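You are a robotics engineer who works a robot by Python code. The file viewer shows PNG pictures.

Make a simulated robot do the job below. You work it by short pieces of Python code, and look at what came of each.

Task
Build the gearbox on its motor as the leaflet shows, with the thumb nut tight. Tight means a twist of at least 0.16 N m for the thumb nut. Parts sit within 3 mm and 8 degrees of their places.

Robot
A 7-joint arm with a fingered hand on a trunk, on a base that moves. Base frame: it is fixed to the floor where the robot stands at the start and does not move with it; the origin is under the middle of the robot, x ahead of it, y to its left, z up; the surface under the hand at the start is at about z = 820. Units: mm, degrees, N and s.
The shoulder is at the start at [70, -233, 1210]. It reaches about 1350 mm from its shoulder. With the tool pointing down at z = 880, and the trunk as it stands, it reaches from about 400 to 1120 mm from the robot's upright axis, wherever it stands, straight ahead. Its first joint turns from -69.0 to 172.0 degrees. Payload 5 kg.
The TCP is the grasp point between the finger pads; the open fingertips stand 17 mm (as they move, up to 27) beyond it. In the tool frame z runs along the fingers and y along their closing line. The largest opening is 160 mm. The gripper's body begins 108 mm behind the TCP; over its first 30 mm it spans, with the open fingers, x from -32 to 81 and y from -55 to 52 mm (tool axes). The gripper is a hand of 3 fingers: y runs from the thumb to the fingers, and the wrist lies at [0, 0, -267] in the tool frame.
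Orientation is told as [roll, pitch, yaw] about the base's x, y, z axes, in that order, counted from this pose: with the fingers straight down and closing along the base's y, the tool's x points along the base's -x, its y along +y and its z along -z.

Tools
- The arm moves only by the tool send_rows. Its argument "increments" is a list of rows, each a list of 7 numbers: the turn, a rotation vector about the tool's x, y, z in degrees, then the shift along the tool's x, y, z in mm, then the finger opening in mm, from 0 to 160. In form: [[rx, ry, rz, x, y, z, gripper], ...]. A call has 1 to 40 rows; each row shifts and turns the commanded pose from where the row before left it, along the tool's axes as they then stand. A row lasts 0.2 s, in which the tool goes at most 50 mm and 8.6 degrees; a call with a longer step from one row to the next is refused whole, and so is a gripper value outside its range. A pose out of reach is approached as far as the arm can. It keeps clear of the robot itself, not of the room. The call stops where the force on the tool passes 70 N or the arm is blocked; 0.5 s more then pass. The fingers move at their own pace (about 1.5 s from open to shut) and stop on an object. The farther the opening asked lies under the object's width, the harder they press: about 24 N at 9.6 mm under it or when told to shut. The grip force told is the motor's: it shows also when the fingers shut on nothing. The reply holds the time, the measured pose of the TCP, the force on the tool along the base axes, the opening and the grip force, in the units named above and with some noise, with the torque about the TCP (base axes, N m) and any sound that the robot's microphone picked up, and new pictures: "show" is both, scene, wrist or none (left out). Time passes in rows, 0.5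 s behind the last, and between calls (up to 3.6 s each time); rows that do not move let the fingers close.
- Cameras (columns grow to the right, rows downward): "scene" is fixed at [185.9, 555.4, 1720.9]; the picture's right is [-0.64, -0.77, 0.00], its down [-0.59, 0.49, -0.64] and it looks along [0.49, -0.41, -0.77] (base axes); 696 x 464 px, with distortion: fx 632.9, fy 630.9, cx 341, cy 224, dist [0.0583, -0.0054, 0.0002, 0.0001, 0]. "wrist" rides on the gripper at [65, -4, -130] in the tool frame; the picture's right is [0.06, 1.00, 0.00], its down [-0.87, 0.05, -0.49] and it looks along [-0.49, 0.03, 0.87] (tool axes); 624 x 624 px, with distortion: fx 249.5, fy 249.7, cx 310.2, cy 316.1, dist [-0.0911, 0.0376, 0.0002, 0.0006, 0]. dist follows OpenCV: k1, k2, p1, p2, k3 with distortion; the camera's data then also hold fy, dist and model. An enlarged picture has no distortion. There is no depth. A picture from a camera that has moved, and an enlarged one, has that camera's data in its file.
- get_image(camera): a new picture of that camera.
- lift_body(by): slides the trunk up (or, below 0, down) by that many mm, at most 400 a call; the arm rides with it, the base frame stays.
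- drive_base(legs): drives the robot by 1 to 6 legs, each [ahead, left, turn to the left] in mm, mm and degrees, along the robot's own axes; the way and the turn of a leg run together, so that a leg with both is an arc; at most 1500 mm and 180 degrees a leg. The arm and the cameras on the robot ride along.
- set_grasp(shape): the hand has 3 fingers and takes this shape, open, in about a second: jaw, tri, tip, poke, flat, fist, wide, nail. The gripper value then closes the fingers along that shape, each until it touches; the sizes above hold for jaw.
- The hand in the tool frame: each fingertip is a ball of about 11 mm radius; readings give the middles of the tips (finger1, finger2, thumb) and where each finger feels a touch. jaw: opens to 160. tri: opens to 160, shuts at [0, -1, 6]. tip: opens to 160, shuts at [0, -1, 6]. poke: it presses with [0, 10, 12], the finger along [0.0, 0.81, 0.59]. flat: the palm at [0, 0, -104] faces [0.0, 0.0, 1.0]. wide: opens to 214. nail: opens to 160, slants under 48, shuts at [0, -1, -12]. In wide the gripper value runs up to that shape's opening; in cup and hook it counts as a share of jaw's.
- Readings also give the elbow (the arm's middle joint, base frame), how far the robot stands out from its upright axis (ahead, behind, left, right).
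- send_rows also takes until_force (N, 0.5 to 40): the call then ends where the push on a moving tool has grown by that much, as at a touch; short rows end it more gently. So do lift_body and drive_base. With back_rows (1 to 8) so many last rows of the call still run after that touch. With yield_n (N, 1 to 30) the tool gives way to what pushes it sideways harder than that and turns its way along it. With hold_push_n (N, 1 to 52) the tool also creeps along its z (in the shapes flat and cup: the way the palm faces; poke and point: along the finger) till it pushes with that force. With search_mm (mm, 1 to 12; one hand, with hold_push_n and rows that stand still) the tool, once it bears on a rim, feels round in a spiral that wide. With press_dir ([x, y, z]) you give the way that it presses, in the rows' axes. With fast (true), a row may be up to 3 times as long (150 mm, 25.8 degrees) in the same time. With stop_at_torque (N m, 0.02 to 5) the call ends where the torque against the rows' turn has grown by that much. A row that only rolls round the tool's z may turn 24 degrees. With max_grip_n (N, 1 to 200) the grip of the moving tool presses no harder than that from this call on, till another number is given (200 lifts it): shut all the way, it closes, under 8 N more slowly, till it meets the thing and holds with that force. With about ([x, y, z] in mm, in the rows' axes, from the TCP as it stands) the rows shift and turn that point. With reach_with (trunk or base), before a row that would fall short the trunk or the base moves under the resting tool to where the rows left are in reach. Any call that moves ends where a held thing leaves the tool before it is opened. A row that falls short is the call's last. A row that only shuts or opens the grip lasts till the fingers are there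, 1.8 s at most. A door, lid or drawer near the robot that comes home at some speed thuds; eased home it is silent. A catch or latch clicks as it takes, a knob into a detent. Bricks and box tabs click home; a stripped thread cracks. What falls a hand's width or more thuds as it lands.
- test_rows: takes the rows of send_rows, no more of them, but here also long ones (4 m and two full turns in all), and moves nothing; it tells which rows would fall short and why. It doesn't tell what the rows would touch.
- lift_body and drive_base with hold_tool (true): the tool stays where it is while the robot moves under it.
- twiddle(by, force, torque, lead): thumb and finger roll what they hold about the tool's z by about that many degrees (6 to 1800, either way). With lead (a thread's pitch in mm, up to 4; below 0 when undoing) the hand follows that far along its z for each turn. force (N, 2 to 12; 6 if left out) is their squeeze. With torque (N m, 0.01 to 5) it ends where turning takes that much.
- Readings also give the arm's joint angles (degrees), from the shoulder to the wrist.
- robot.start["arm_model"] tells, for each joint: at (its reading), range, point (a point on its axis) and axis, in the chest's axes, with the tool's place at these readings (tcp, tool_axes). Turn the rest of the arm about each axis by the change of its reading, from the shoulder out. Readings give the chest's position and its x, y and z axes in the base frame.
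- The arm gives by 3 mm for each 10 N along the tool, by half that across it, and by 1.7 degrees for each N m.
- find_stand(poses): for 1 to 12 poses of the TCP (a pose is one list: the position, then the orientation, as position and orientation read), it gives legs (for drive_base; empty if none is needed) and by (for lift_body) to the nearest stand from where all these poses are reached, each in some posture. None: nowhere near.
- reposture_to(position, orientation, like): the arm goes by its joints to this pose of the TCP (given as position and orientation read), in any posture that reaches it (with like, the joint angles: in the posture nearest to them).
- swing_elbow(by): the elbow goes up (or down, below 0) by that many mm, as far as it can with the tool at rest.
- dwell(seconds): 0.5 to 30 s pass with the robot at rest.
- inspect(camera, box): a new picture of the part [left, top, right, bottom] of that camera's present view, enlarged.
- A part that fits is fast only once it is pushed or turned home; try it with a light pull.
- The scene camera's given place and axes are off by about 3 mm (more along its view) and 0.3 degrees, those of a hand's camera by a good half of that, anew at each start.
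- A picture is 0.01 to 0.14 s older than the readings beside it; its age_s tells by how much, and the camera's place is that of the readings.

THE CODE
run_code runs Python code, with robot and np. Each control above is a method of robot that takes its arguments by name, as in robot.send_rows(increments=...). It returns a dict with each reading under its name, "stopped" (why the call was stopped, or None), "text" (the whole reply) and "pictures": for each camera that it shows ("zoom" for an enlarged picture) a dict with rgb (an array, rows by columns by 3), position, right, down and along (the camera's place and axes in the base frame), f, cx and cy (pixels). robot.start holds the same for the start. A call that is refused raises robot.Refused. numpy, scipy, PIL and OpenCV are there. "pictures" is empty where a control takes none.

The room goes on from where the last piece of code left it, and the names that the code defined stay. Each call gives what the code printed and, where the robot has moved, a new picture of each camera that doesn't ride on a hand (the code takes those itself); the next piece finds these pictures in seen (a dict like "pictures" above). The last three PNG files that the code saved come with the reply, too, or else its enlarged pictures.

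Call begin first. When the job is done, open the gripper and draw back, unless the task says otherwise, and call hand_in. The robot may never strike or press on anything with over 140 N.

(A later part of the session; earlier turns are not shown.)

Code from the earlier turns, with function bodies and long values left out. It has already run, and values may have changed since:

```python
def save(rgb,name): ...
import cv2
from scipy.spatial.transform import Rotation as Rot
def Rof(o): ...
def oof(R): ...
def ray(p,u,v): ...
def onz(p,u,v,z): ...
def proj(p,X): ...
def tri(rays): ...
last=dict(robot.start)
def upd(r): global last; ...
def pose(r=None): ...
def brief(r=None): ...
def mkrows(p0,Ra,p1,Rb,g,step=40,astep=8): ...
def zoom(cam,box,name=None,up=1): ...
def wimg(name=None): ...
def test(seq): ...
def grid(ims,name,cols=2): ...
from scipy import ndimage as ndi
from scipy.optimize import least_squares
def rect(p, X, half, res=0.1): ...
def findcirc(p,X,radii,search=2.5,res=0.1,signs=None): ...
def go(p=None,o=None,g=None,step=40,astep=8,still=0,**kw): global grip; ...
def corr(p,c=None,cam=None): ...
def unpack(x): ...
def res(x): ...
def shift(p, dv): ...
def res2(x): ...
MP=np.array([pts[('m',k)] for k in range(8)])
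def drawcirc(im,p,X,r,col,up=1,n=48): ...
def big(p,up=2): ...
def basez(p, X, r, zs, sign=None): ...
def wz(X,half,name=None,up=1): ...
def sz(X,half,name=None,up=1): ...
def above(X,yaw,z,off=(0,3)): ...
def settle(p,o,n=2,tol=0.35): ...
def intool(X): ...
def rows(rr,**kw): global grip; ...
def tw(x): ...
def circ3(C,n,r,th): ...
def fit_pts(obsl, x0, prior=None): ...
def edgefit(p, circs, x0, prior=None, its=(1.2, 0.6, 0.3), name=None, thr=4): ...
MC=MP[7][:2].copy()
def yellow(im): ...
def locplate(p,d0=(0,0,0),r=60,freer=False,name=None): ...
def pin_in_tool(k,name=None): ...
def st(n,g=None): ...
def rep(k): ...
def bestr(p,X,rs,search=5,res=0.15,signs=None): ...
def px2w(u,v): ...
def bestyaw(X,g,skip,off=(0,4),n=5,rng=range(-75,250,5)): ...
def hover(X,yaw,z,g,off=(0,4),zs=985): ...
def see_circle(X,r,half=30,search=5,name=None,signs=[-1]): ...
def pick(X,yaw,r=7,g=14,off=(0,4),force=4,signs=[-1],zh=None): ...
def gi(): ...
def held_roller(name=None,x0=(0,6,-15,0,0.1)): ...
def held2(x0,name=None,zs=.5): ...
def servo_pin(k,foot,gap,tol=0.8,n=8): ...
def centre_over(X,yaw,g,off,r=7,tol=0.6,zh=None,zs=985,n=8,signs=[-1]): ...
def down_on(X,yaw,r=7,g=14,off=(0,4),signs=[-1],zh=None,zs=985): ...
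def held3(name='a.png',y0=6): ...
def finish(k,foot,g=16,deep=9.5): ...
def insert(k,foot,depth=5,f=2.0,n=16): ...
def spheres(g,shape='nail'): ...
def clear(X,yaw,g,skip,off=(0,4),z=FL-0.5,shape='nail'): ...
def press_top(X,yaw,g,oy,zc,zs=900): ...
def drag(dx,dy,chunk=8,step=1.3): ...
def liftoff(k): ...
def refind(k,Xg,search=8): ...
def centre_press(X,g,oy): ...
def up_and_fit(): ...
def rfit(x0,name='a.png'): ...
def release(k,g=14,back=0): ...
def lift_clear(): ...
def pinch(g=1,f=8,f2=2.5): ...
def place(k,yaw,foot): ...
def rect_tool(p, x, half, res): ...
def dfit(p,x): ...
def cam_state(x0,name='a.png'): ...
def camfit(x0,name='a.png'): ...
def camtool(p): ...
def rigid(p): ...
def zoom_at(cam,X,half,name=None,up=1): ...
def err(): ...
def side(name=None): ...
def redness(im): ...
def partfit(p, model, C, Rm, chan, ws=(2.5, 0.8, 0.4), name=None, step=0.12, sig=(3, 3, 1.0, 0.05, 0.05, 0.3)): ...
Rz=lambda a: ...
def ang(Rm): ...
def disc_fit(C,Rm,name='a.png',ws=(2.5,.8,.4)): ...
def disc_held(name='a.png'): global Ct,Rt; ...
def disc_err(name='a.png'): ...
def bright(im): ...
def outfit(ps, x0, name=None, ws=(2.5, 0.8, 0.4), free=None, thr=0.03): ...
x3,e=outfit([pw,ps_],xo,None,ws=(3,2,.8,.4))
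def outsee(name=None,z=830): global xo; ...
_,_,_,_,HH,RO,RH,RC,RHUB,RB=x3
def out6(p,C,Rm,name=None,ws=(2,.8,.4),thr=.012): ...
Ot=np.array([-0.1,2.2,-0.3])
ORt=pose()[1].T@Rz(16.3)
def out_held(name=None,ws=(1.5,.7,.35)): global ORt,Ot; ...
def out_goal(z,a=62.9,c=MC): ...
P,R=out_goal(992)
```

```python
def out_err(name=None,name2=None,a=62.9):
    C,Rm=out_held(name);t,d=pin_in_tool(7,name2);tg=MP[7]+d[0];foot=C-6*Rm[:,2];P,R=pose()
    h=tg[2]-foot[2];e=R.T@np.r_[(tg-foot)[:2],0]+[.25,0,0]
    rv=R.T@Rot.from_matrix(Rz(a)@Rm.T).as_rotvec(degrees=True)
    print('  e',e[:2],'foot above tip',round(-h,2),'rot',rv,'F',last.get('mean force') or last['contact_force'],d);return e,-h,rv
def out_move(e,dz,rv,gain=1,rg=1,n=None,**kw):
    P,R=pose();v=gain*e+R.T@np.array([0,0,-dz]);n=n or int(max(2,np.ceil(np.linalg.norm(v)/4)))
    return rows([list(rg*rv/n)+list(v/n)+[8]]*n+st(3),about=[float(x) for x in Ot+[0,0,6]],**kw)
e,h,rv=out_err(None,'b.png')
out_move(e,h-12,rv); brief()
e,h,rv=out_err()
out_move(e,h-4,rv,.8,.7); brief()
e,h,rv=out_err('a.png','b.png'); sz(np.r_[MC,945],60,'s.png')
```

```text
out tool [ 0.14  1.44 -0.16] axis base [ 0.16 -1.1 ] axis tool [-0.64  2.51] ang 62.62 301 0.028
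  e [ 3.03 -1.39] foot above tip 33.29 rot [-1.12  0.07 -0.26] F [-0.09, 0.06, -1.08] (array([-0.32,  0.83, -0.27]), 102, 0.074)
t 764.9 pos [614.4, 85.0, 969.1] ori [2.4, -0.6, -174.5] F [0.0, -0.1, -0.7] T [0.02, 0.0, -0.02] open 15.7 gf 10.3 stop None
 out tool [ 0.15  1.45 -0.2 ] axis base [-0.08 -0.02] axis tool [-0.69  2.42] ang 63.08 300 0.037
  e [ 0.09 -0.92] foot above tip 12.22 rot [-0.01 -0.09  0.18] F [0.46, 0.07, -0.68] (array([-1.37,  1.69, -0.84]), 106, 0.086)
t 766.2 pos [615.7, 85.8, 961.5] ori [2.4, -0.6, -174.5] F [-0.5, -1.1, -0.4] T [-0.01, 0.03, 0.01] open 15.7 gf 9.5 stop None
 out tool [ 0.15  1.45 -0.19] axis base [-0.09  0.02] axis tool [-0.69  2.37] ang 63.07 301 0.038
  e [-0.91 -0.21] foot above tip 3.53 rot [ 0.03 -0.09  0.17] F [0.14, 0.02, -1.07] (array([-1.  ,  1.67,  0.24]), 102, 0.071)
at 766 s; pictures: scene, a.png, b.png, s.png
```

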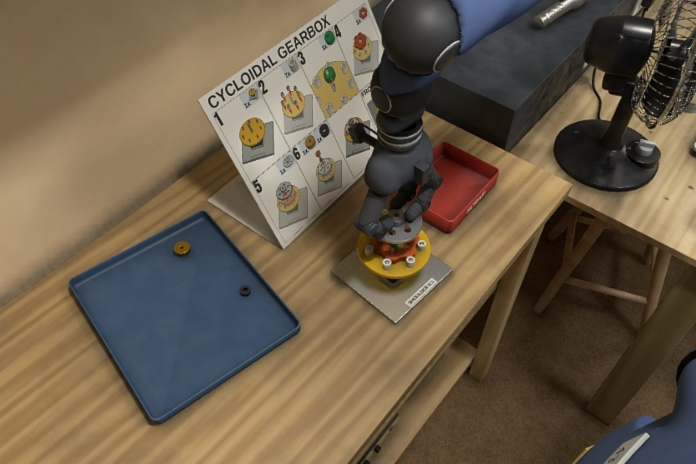

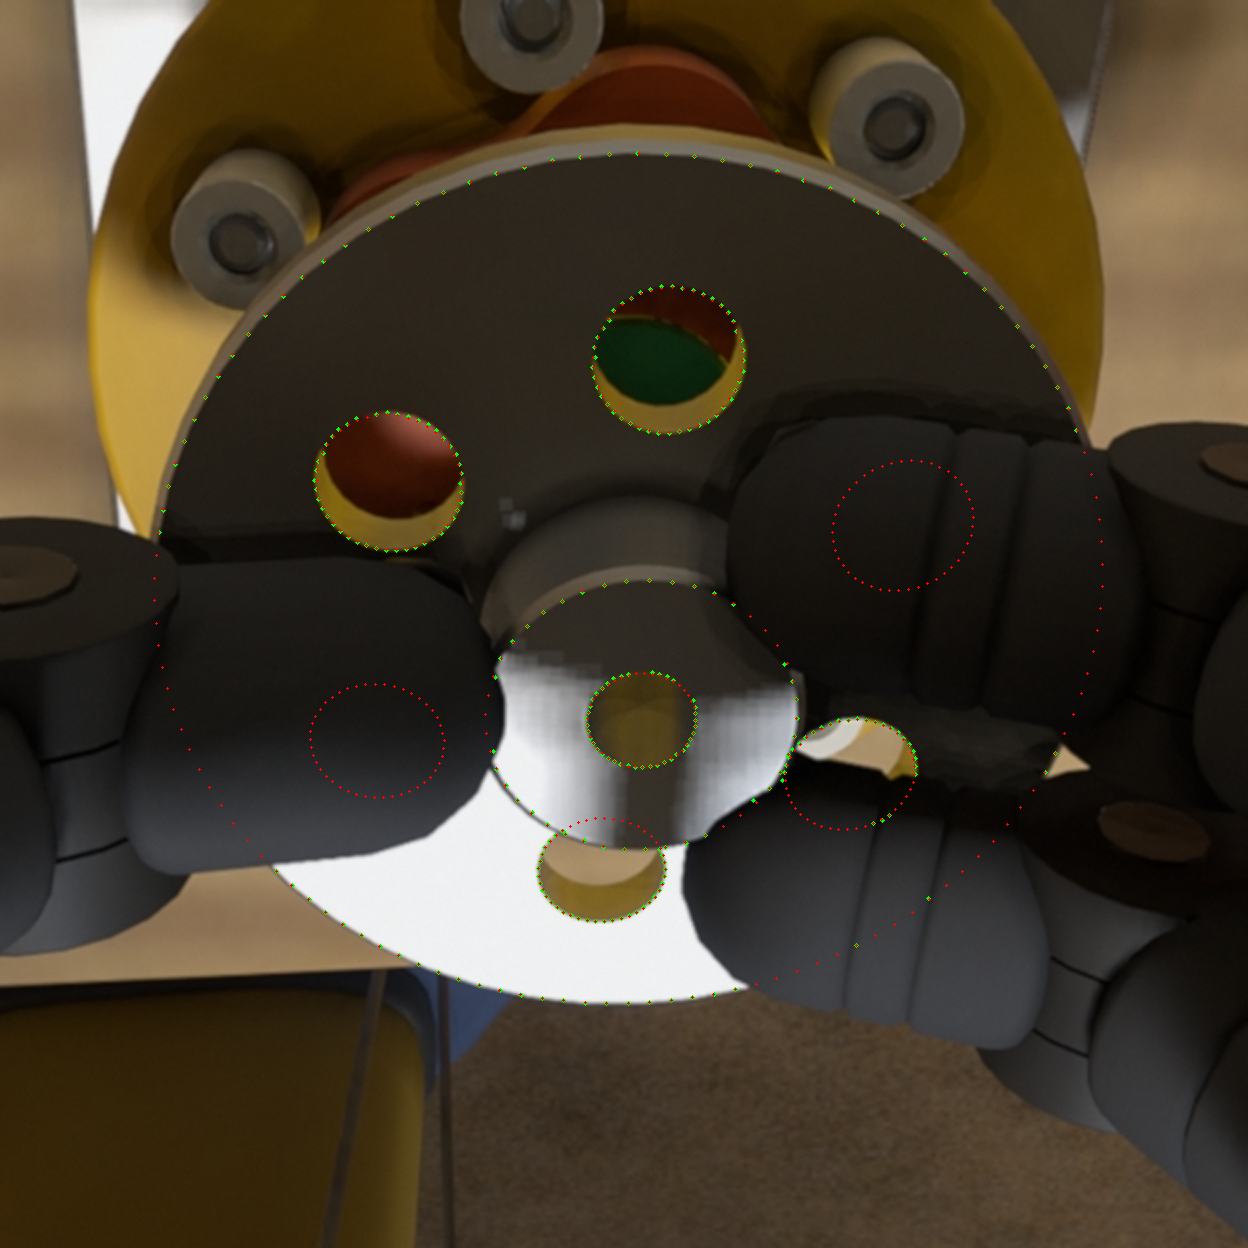

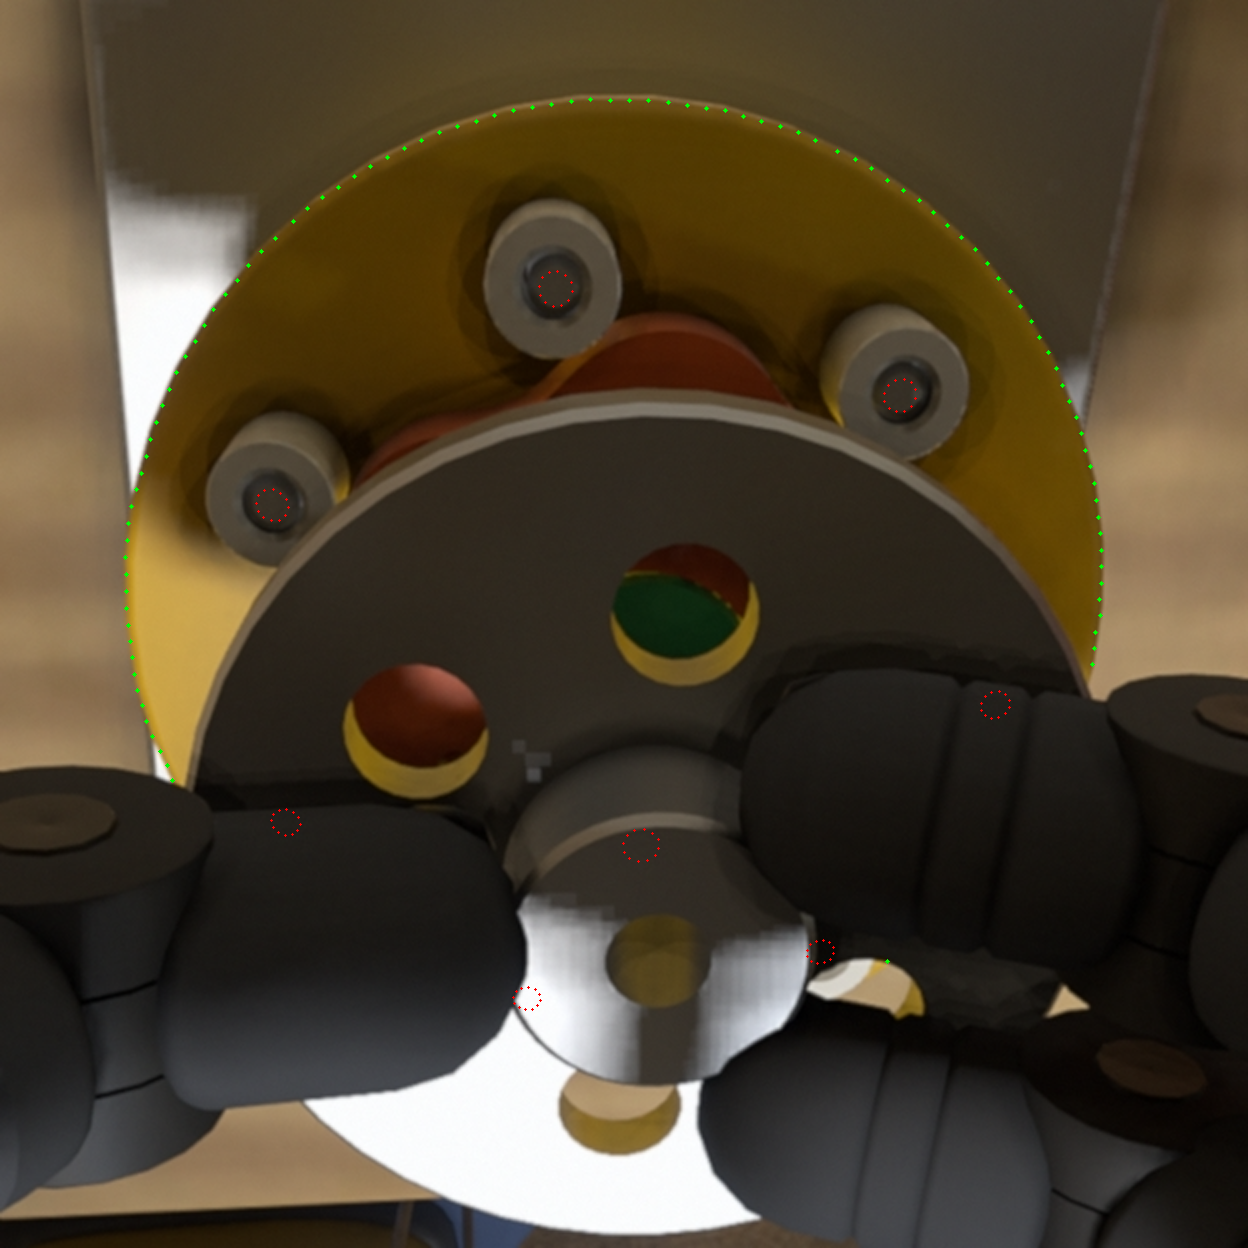

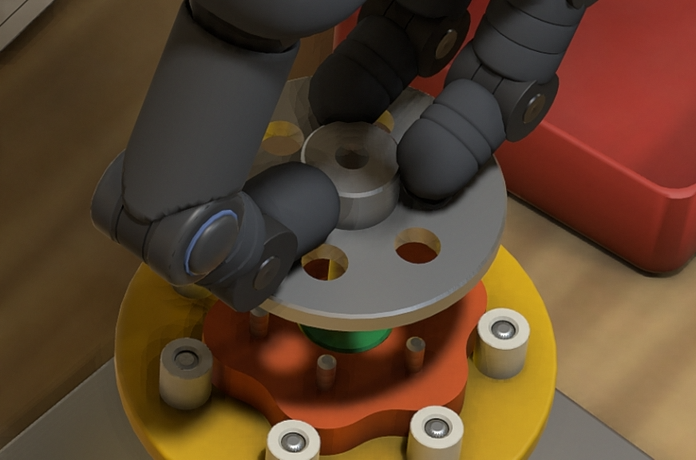

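```python
out_move(e,11,rv,.7,0,n=8,until_force=2.5); brief()
e,h,rv=out_err('a.png')
```

```text
t 768.6 pos [615.5, 87.2, 950.0] ori [2.4, -0.6, -174.5] F [-0.1, 0.7, -1.6] T [0.0, -0.01, -0.04] open 15.7 gf 10.0 stop None
 out tool [ 0.15  1.49 -0.17] axis base [-0.06  0.19] axis tool [-0.65  2.2 ] ang 62.77 296 0.032
  e [ 0.06 -0.22] foot above tip -7.19 rot [ 0.2  -0.04 -0.14] F [-0.08, 0.27, -0.96] (array([-0.23,  3.11, -0.55]), 99, 0.085)
at 769 s; pictures: scene, a.png
```

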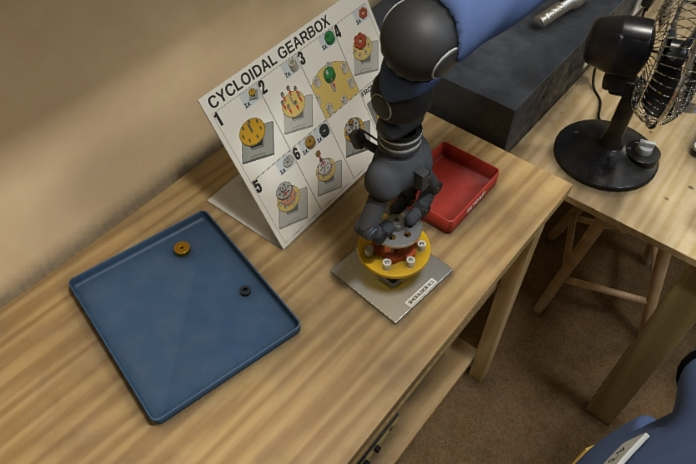

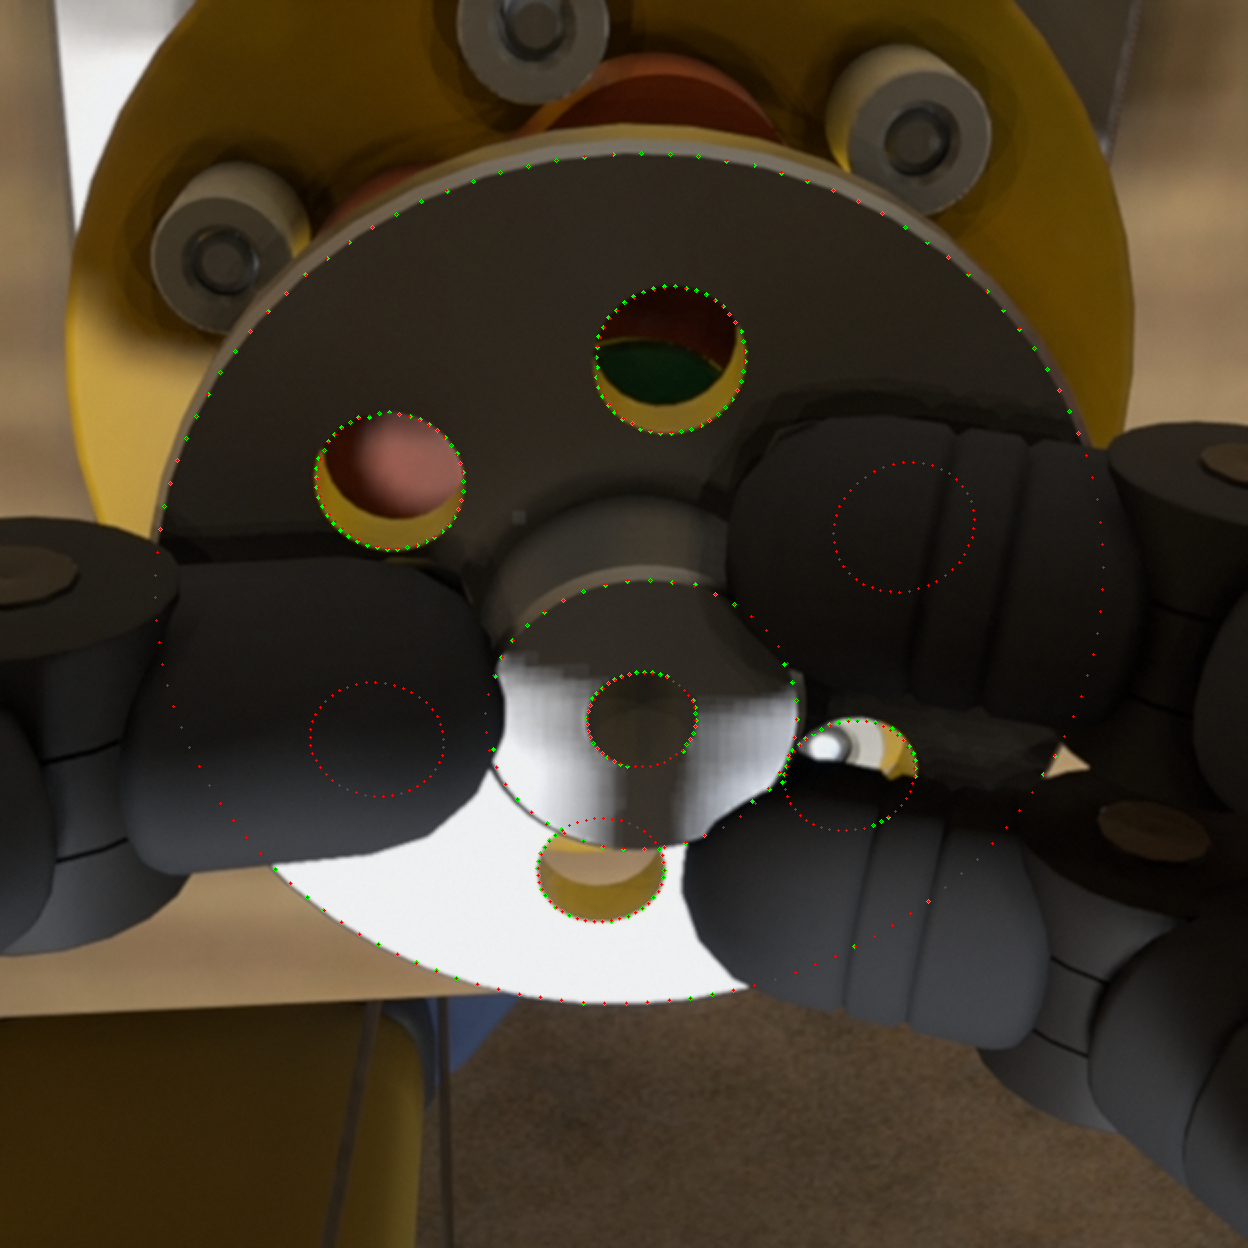

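```python
out_move(e*0,10,rv,0,0,n=9,until_force=2.5); brief()
e,h,rv=out_err('a.png')
if not last['stopped']:
    out_move(e,h+30,rv,.4,0,n=9,until_force=2.5); brief()
    e,h,rv=out_err('a.png'); sz(np.r_[MC,925],60,'s.png')
```

```text
t 771.2 pos [615.5, 85.8, 941.4] ori [2.4, -0.6, -174.5] F [0.0, 0.3, -1.7] T [0.01, -0.02, -0.04] open 15.3 gf 9.8 stop None
 out tool [0.11 1.39 0.16] axis base [-0.54  0.36] axis tool [-1.11  1.99] ang 63.03 306 0.031
  e [ 0.44 -0.54] foot above tip -17.26 rot [ 0.41 -0.51  0.11] F [0.18, 0.18, -0.7] (array([0.11, 2.13, 0.58]), 94, 0.07)
t 773.3 pos [615.2, 86.4, 931.4] ori [2.4, -0.6, -174.5] F [-0.3, 0.1, -0.9] T [-0.01, 0.0, 0.03] open 15.2 gf 9.9 stop stopped in row 8: the force on the tool changed by as much as was asked; the commanded pose now lies on the row's line, as far along as the tool got
 out tool [0.08 1.32 0.18] axis base [-0.49  0.19] axis tool [-1.07  2.16] ang 63.11 294 0.027
  e [0.48 0.16] foot above tip -26.62 rot [ 0.24 -0.48  0.19] F [-0.3, 0.1, -0.9] (array([-0.13,  2.13, -0.08]), 89, 0.071)
at 773 s; pictures: scene, a.png, s.png
```

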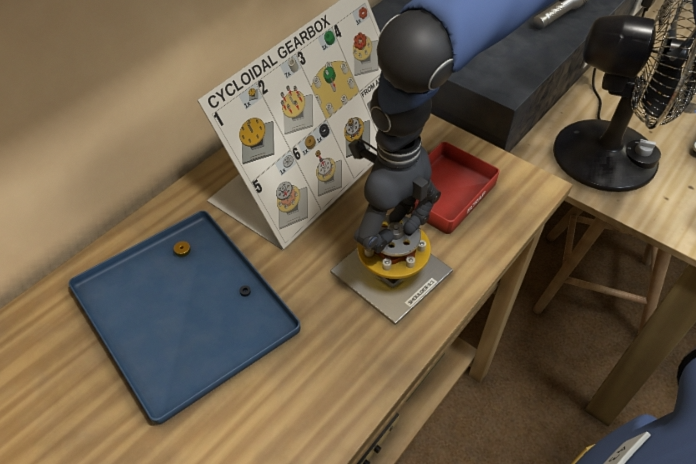

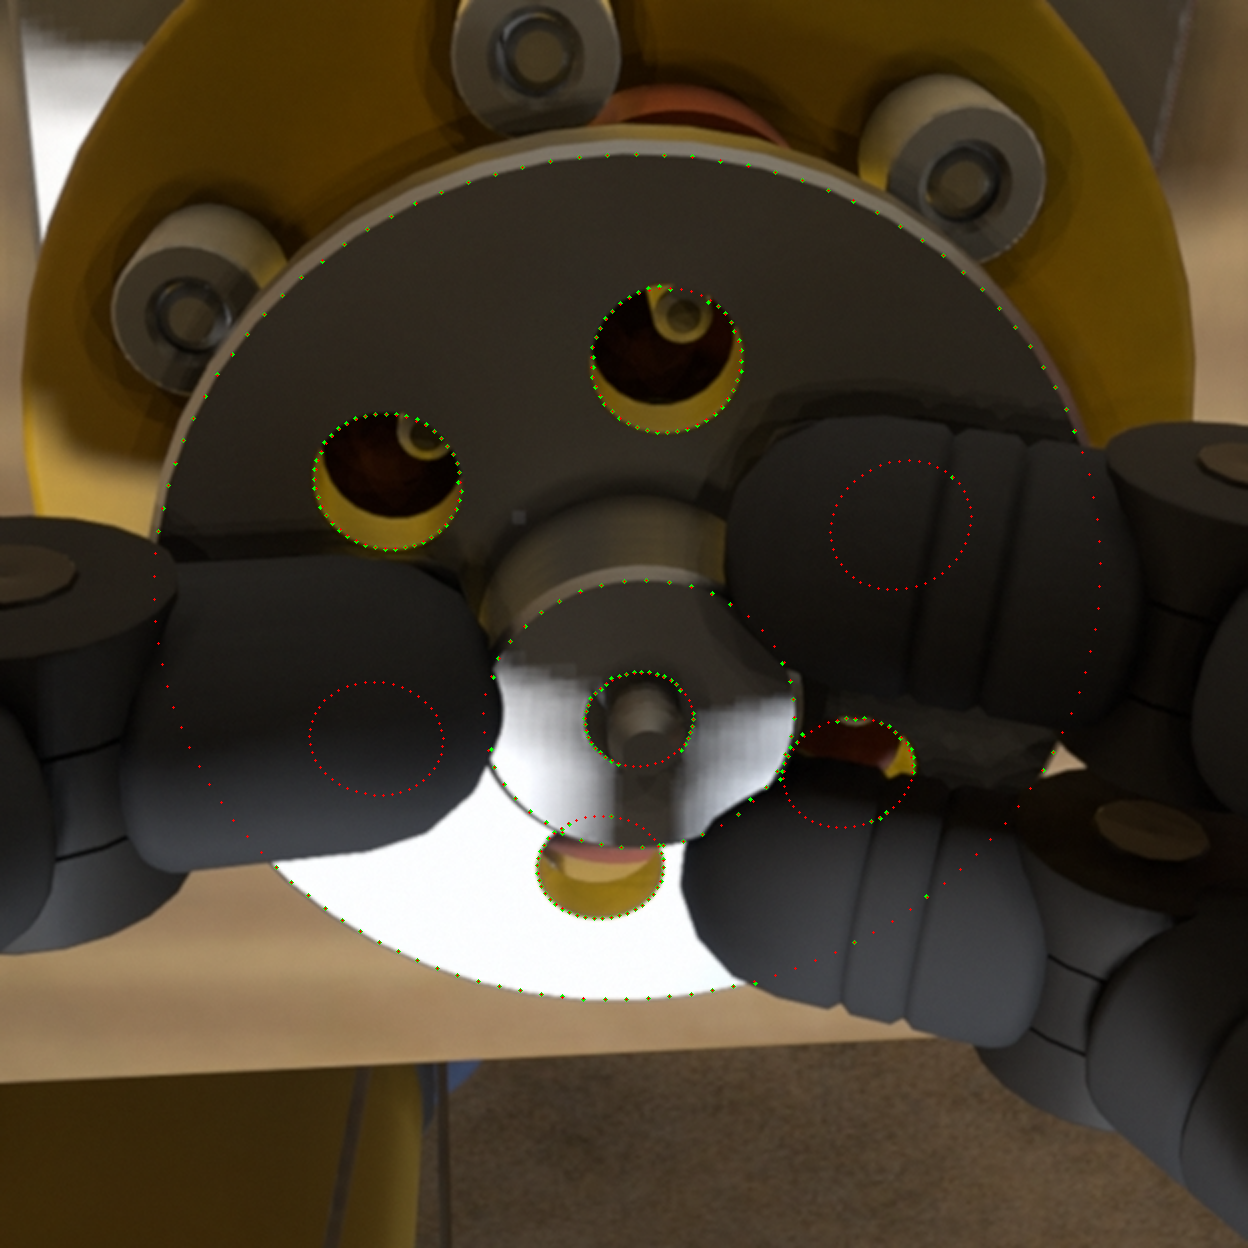

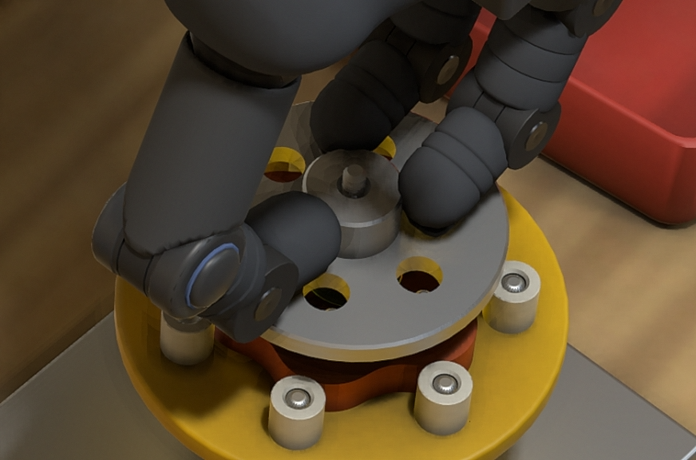

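```python
C,Rm=out_held();p=wz(C,52,'a.png',2);t,d=pin_in_tool(7);d=d[0]
o=big(p,2)
for k in range(6):
    X=np.r_[np.array([615.6,80.2])+24.45*np.array([np.cos(np.radians(2.9+60*k)),np.sin(np.radians(2.9+60*k))]),919.3]+d
    drawcirc(o,p,X,2.5,(0,255,0),2,24)
save(o,'a.png')
for (u,v) in ((682,314),(427,432)):
    X=onz(p,u/2-.25,v/2-.25,919.3+d[2]);q=Rm.T@(X-C);k=np.round(np.degrees(np.arctan2(q[1],q[0]))/60);hc=RC*np.array([np.cos(np.radians(60*k)),np.sin(np.radians(60*k))])
    print(q,k,'offset in hole (base)',Rm[:2,:2]@(q[:2]-hc),np.linalg.norm(q[:2]-hc))
```

```text
out tool [0.09 1.34 0.18] axis base [-0.46  0.28] axis tool [-1.03  2.08] ang 63.09 297 0.028
[ 10.62 -22.07 -12.39] -1.0 offset in hole (base) [ 0.09 -1.83] 1.8371182685645775
[ 22.38  -0.9  -12.18] -0.0 offset in hole (base) [-0.13 -2.23] 2.233039431149874
at 773 s; pictures: a.png
```

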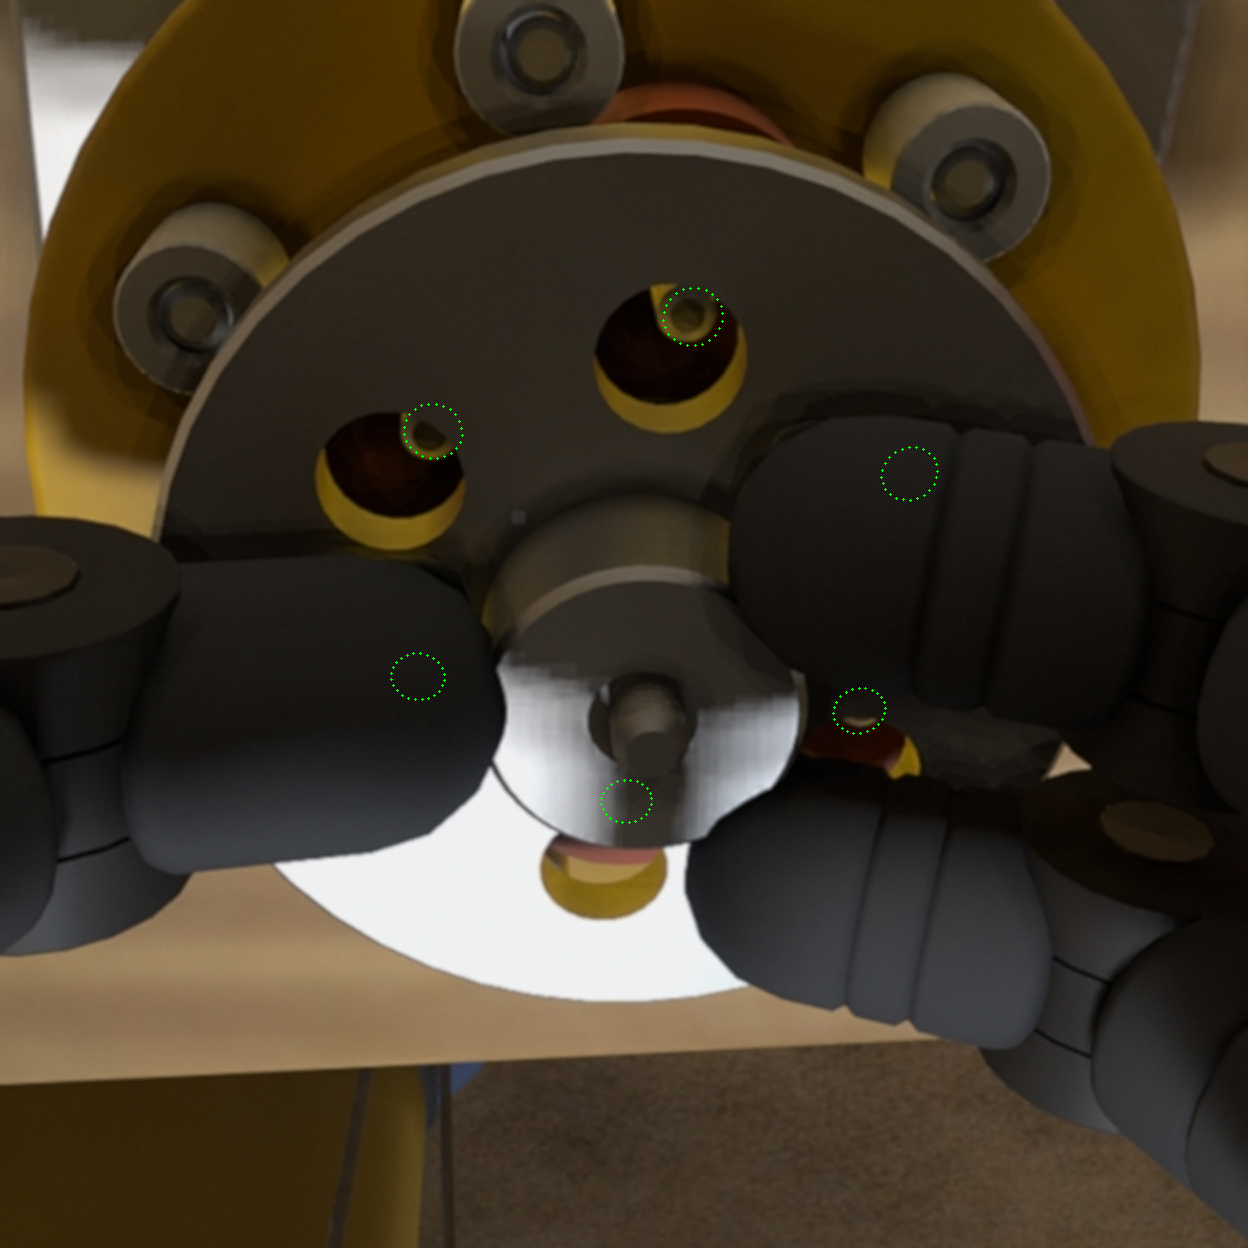

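```python
e,h,rv=out_err()
out_move(e,11.5,rv,.4,0.5,n=11,until_force=3); brief(); rows(st(3))
e,h,rv=out_err('a.png'); sz(np.r_[MC,925],60,'s.png')
```

```text
out tool [0.09 1.35 0.17] axis base [-0.47  0.3 ] axis tool [-1.03  2.05] ang 63.08 292 0.028
  e [0.47 0.13] foot above tip -26.51 rot [ 0.35 -0.44  0.16] F [-0.3, 0.1, -0.9] (array([-0.13,  2.12, -0.18]), 89, 0.054)
t 775.5 pos [615.9, 87.3, 923.7] ori [2.4, -0.6, -174.5] F [2.7, -0.2, -0.8] T [0.0, 0.0, 0.01] open 15.2 gf 10.1 stop stopped in row 8: the force on the tool changed by as much as was asked; the commanded pose now lies on the row's line, as far along as the tool got
 out tool [0.16 1.33 0.1 ] axis base [-0.12 -0.03] axis tool [-0.72  2.41] ang 62.88 294 0.02
  e [0.75 0.19] foot above tip -32.68 rot [-0.01 -0.12 -0.02] F [2.02, -0.77, -0.95] (array([ 0.9 ,  3.15, -1.65]), 89, 0.068)
at 776 s; pictures: scene, a.png, s.png
```

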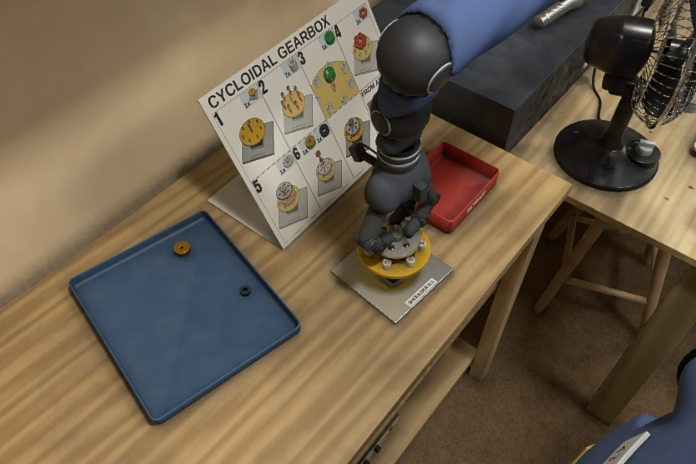

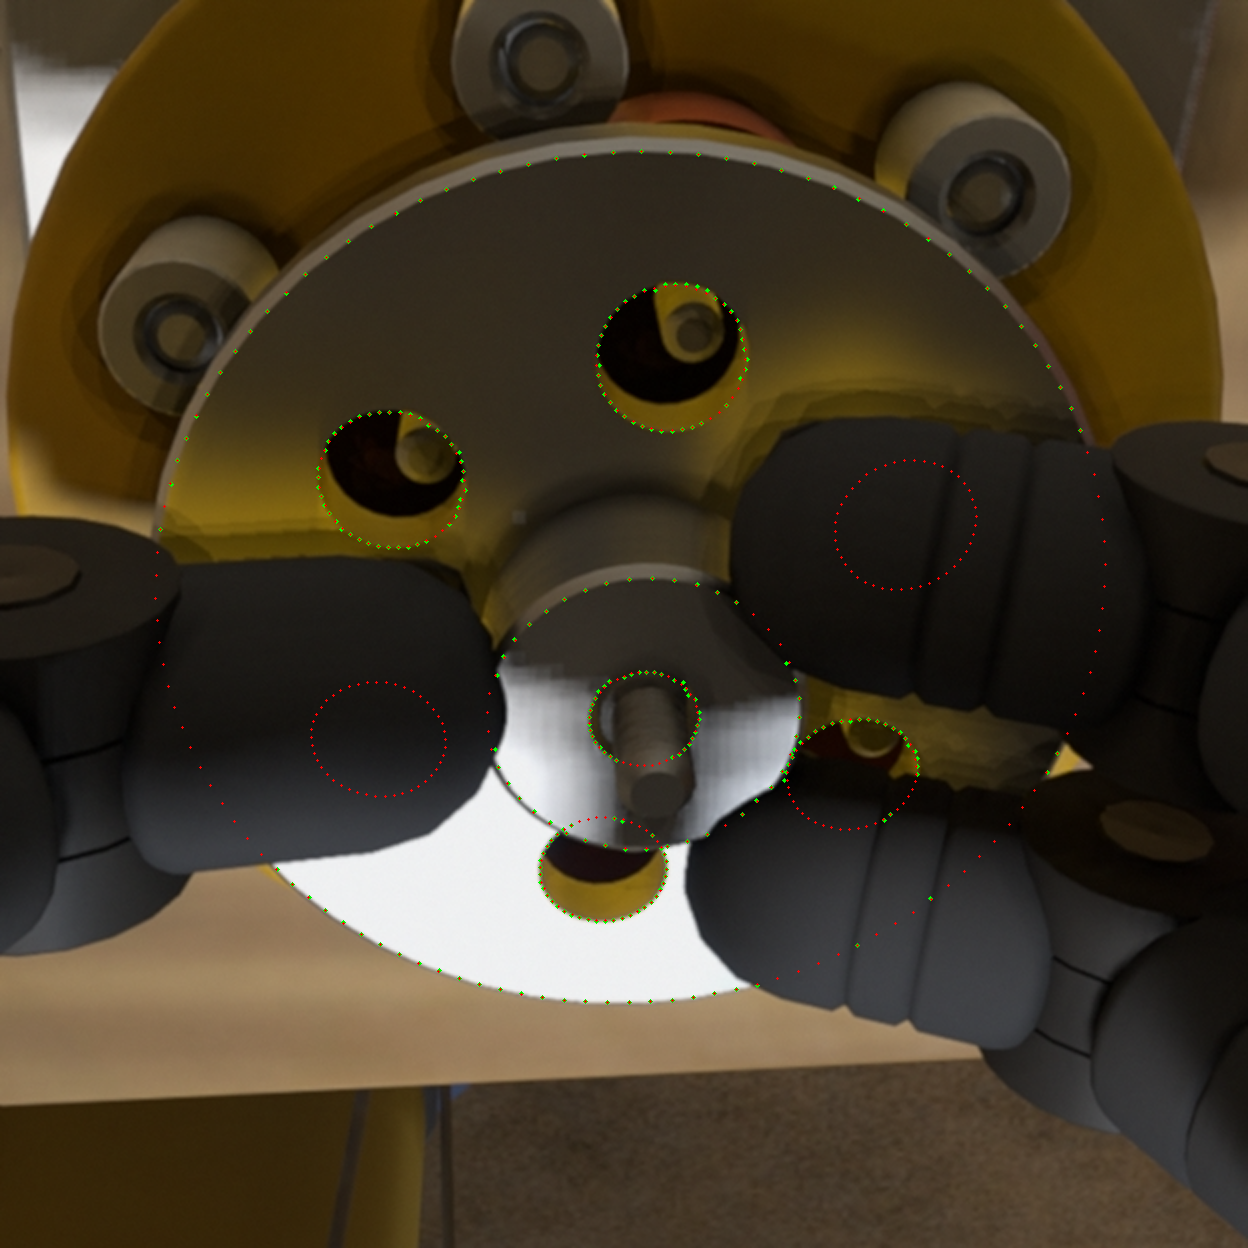

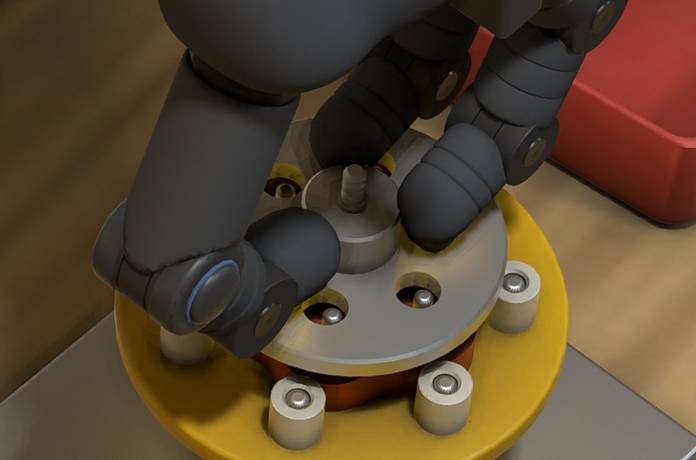

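```python
rows([[0,0,0,0.55,0.2,0,8]]+st(3)); print(last['mean force'])
out_move(e*0,5.5,rv,0,0,n=6,until_force=3.5); brief(); rows(st(3))
e,h,rv=out_err('a.png'); sz(np.r_[MC,925],60,'s.png')
```

```text
[0.03, -0.08, -0.67]
t 779.1 pos [614.2, 85.1, 918.8] ori [2.4, -0.6, -174.5] F [1.9, 2.2, -0.7] T [-0.01, 0.02, 0.06] open 15.4 gf 9.8 stop None
 out tool [0.16 1.21 0.  ] axis base [ 0.25 -0.46] axis tool [-0.4   2.88] ang 62.6 295 0.026
  e [ 0.71 -0.24] foot above tip -38.07 rot [-0.49  0.21 -0.28] F [1.55, 1.88, -0.46] (array([-0.94,  1.44, -1.06]), 97, 0.065)
at 780 s; pictures: scene, a.png, s.png
```

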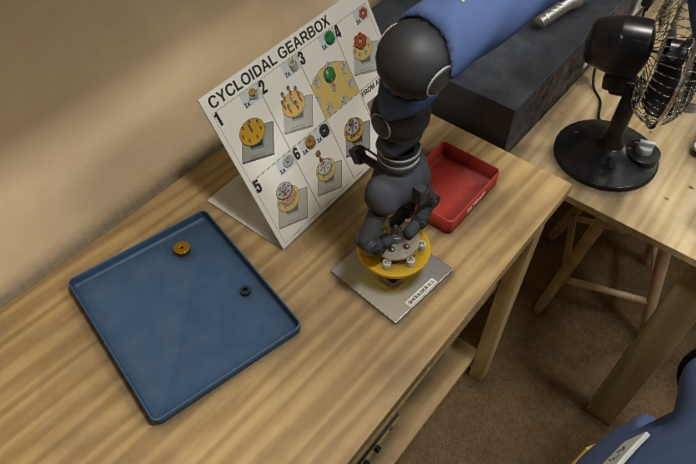

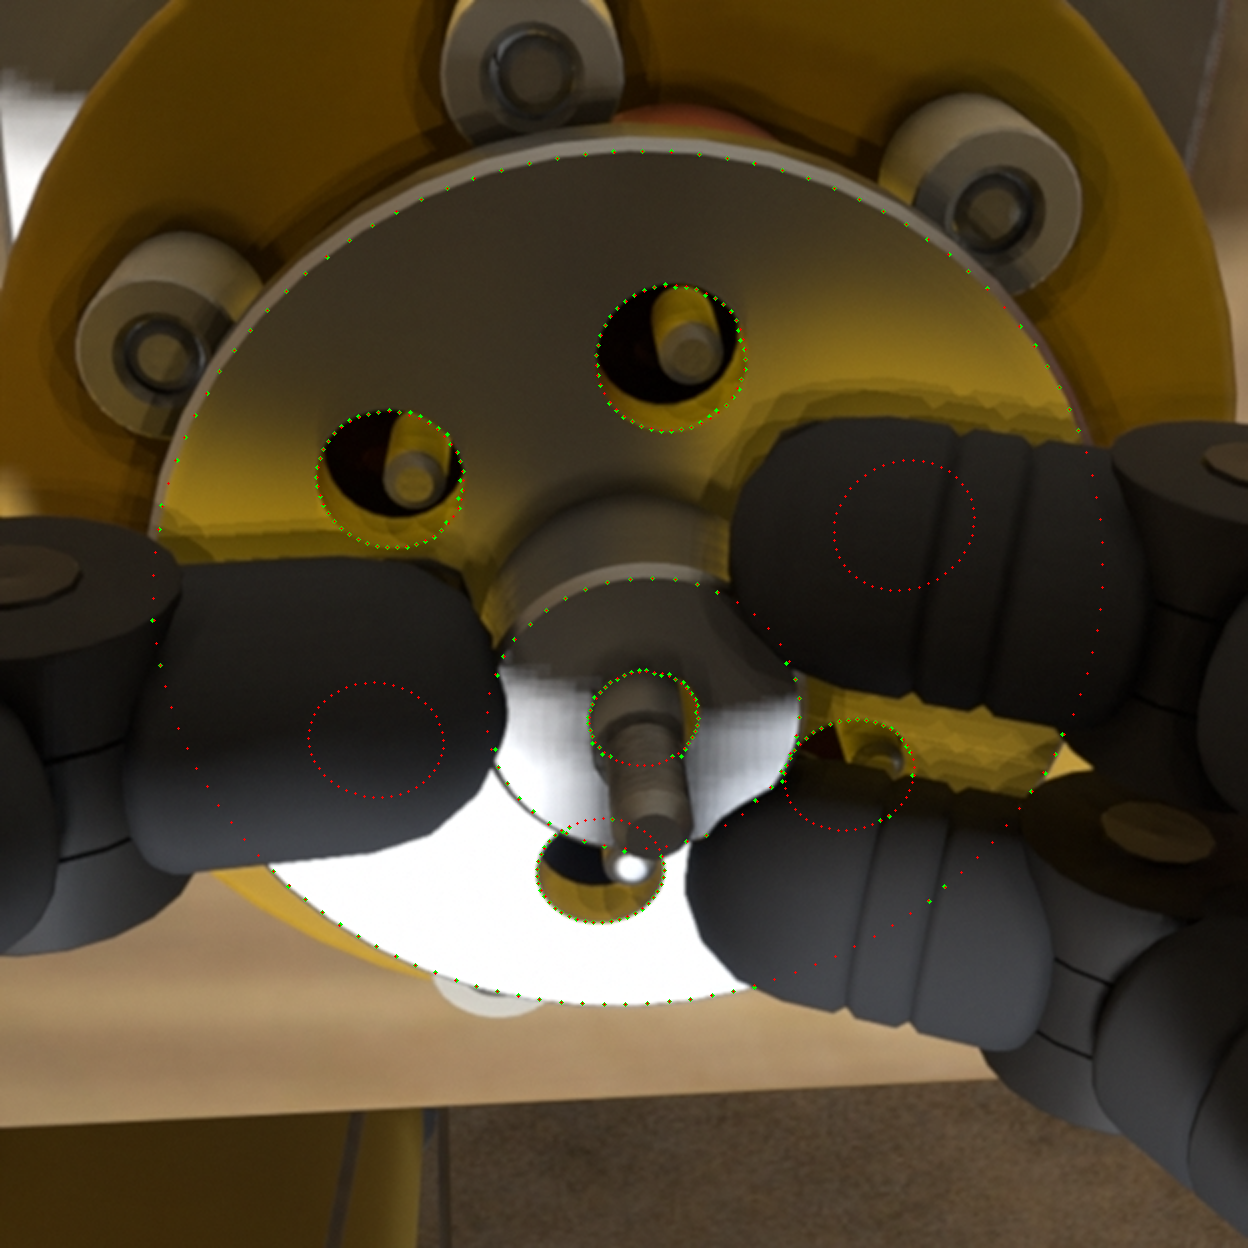

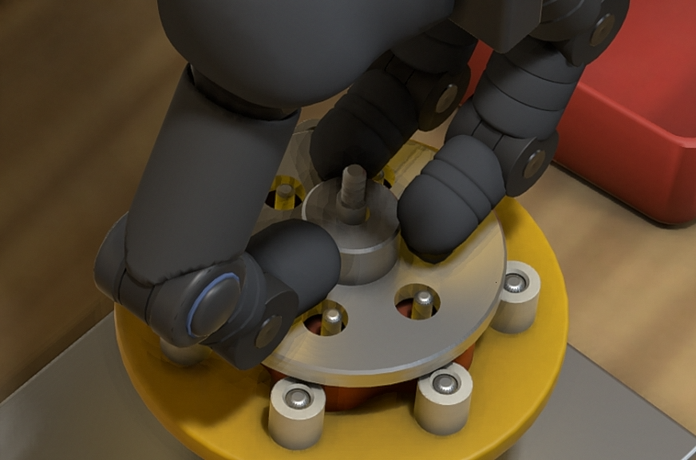

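```python
rows([[0,0,0,0.4,-0.4,0,8]]+st(2)); print(last['mean force'])
rows(st(4,27)); brief(); print(last.get('touch'))
rows([[0,0,0,0,0,-2,27]]*3+[[0,0,0,0,0,-5,27]]*3+st(2),until_force=4); brief()
rows(st(3,50)); rows([[0,0,0,0,0,-8,50]]*3+st(2)); brief()
t,d=pin_in_tool(7);p=wz(np.r_[MC,918],62);C,Rm,n,e=out6(p,np.r_[MC,918]+d[0],Rz(62.9),'a.png');print(C-d[0],np.degrees(Rm[:2,2]),ang(Rm),n,e)
sz(np.r_[MC,925],60,'s.png',2)
```

```text
[0.04, 1.37, -1.1]
t 782.3 pos [615.8, 86.0, 919.3] ori [2.4, -0.6, -174.5] F [-0.6, -0.7, -0.1] T [0.0, 0.02, -0.01] open 25.8 gf 0.1 stop None
None
t 784.1 pos [615.0, 85.4, 940.1] ori [2.4, -0.6, -174.5] F [0.4, 0.7, 0.1] T [-0.04, 0.01, 0.03] open 25.8 gf 0.1 stop None
t 786.4 pos [615.8, 86.7, 964.4] ori [2.5, -0.6, -174.6] F [-0.3, 0.2, -0.2] T [0.0, 0.02, 0.0] open 49.5 gf 0.1 stop None
[616.    82.33 916.89] [0.2  0.02] 62.622044464235124 458 0.016
at 786 s; pictures: scene, a.png, s.png
```

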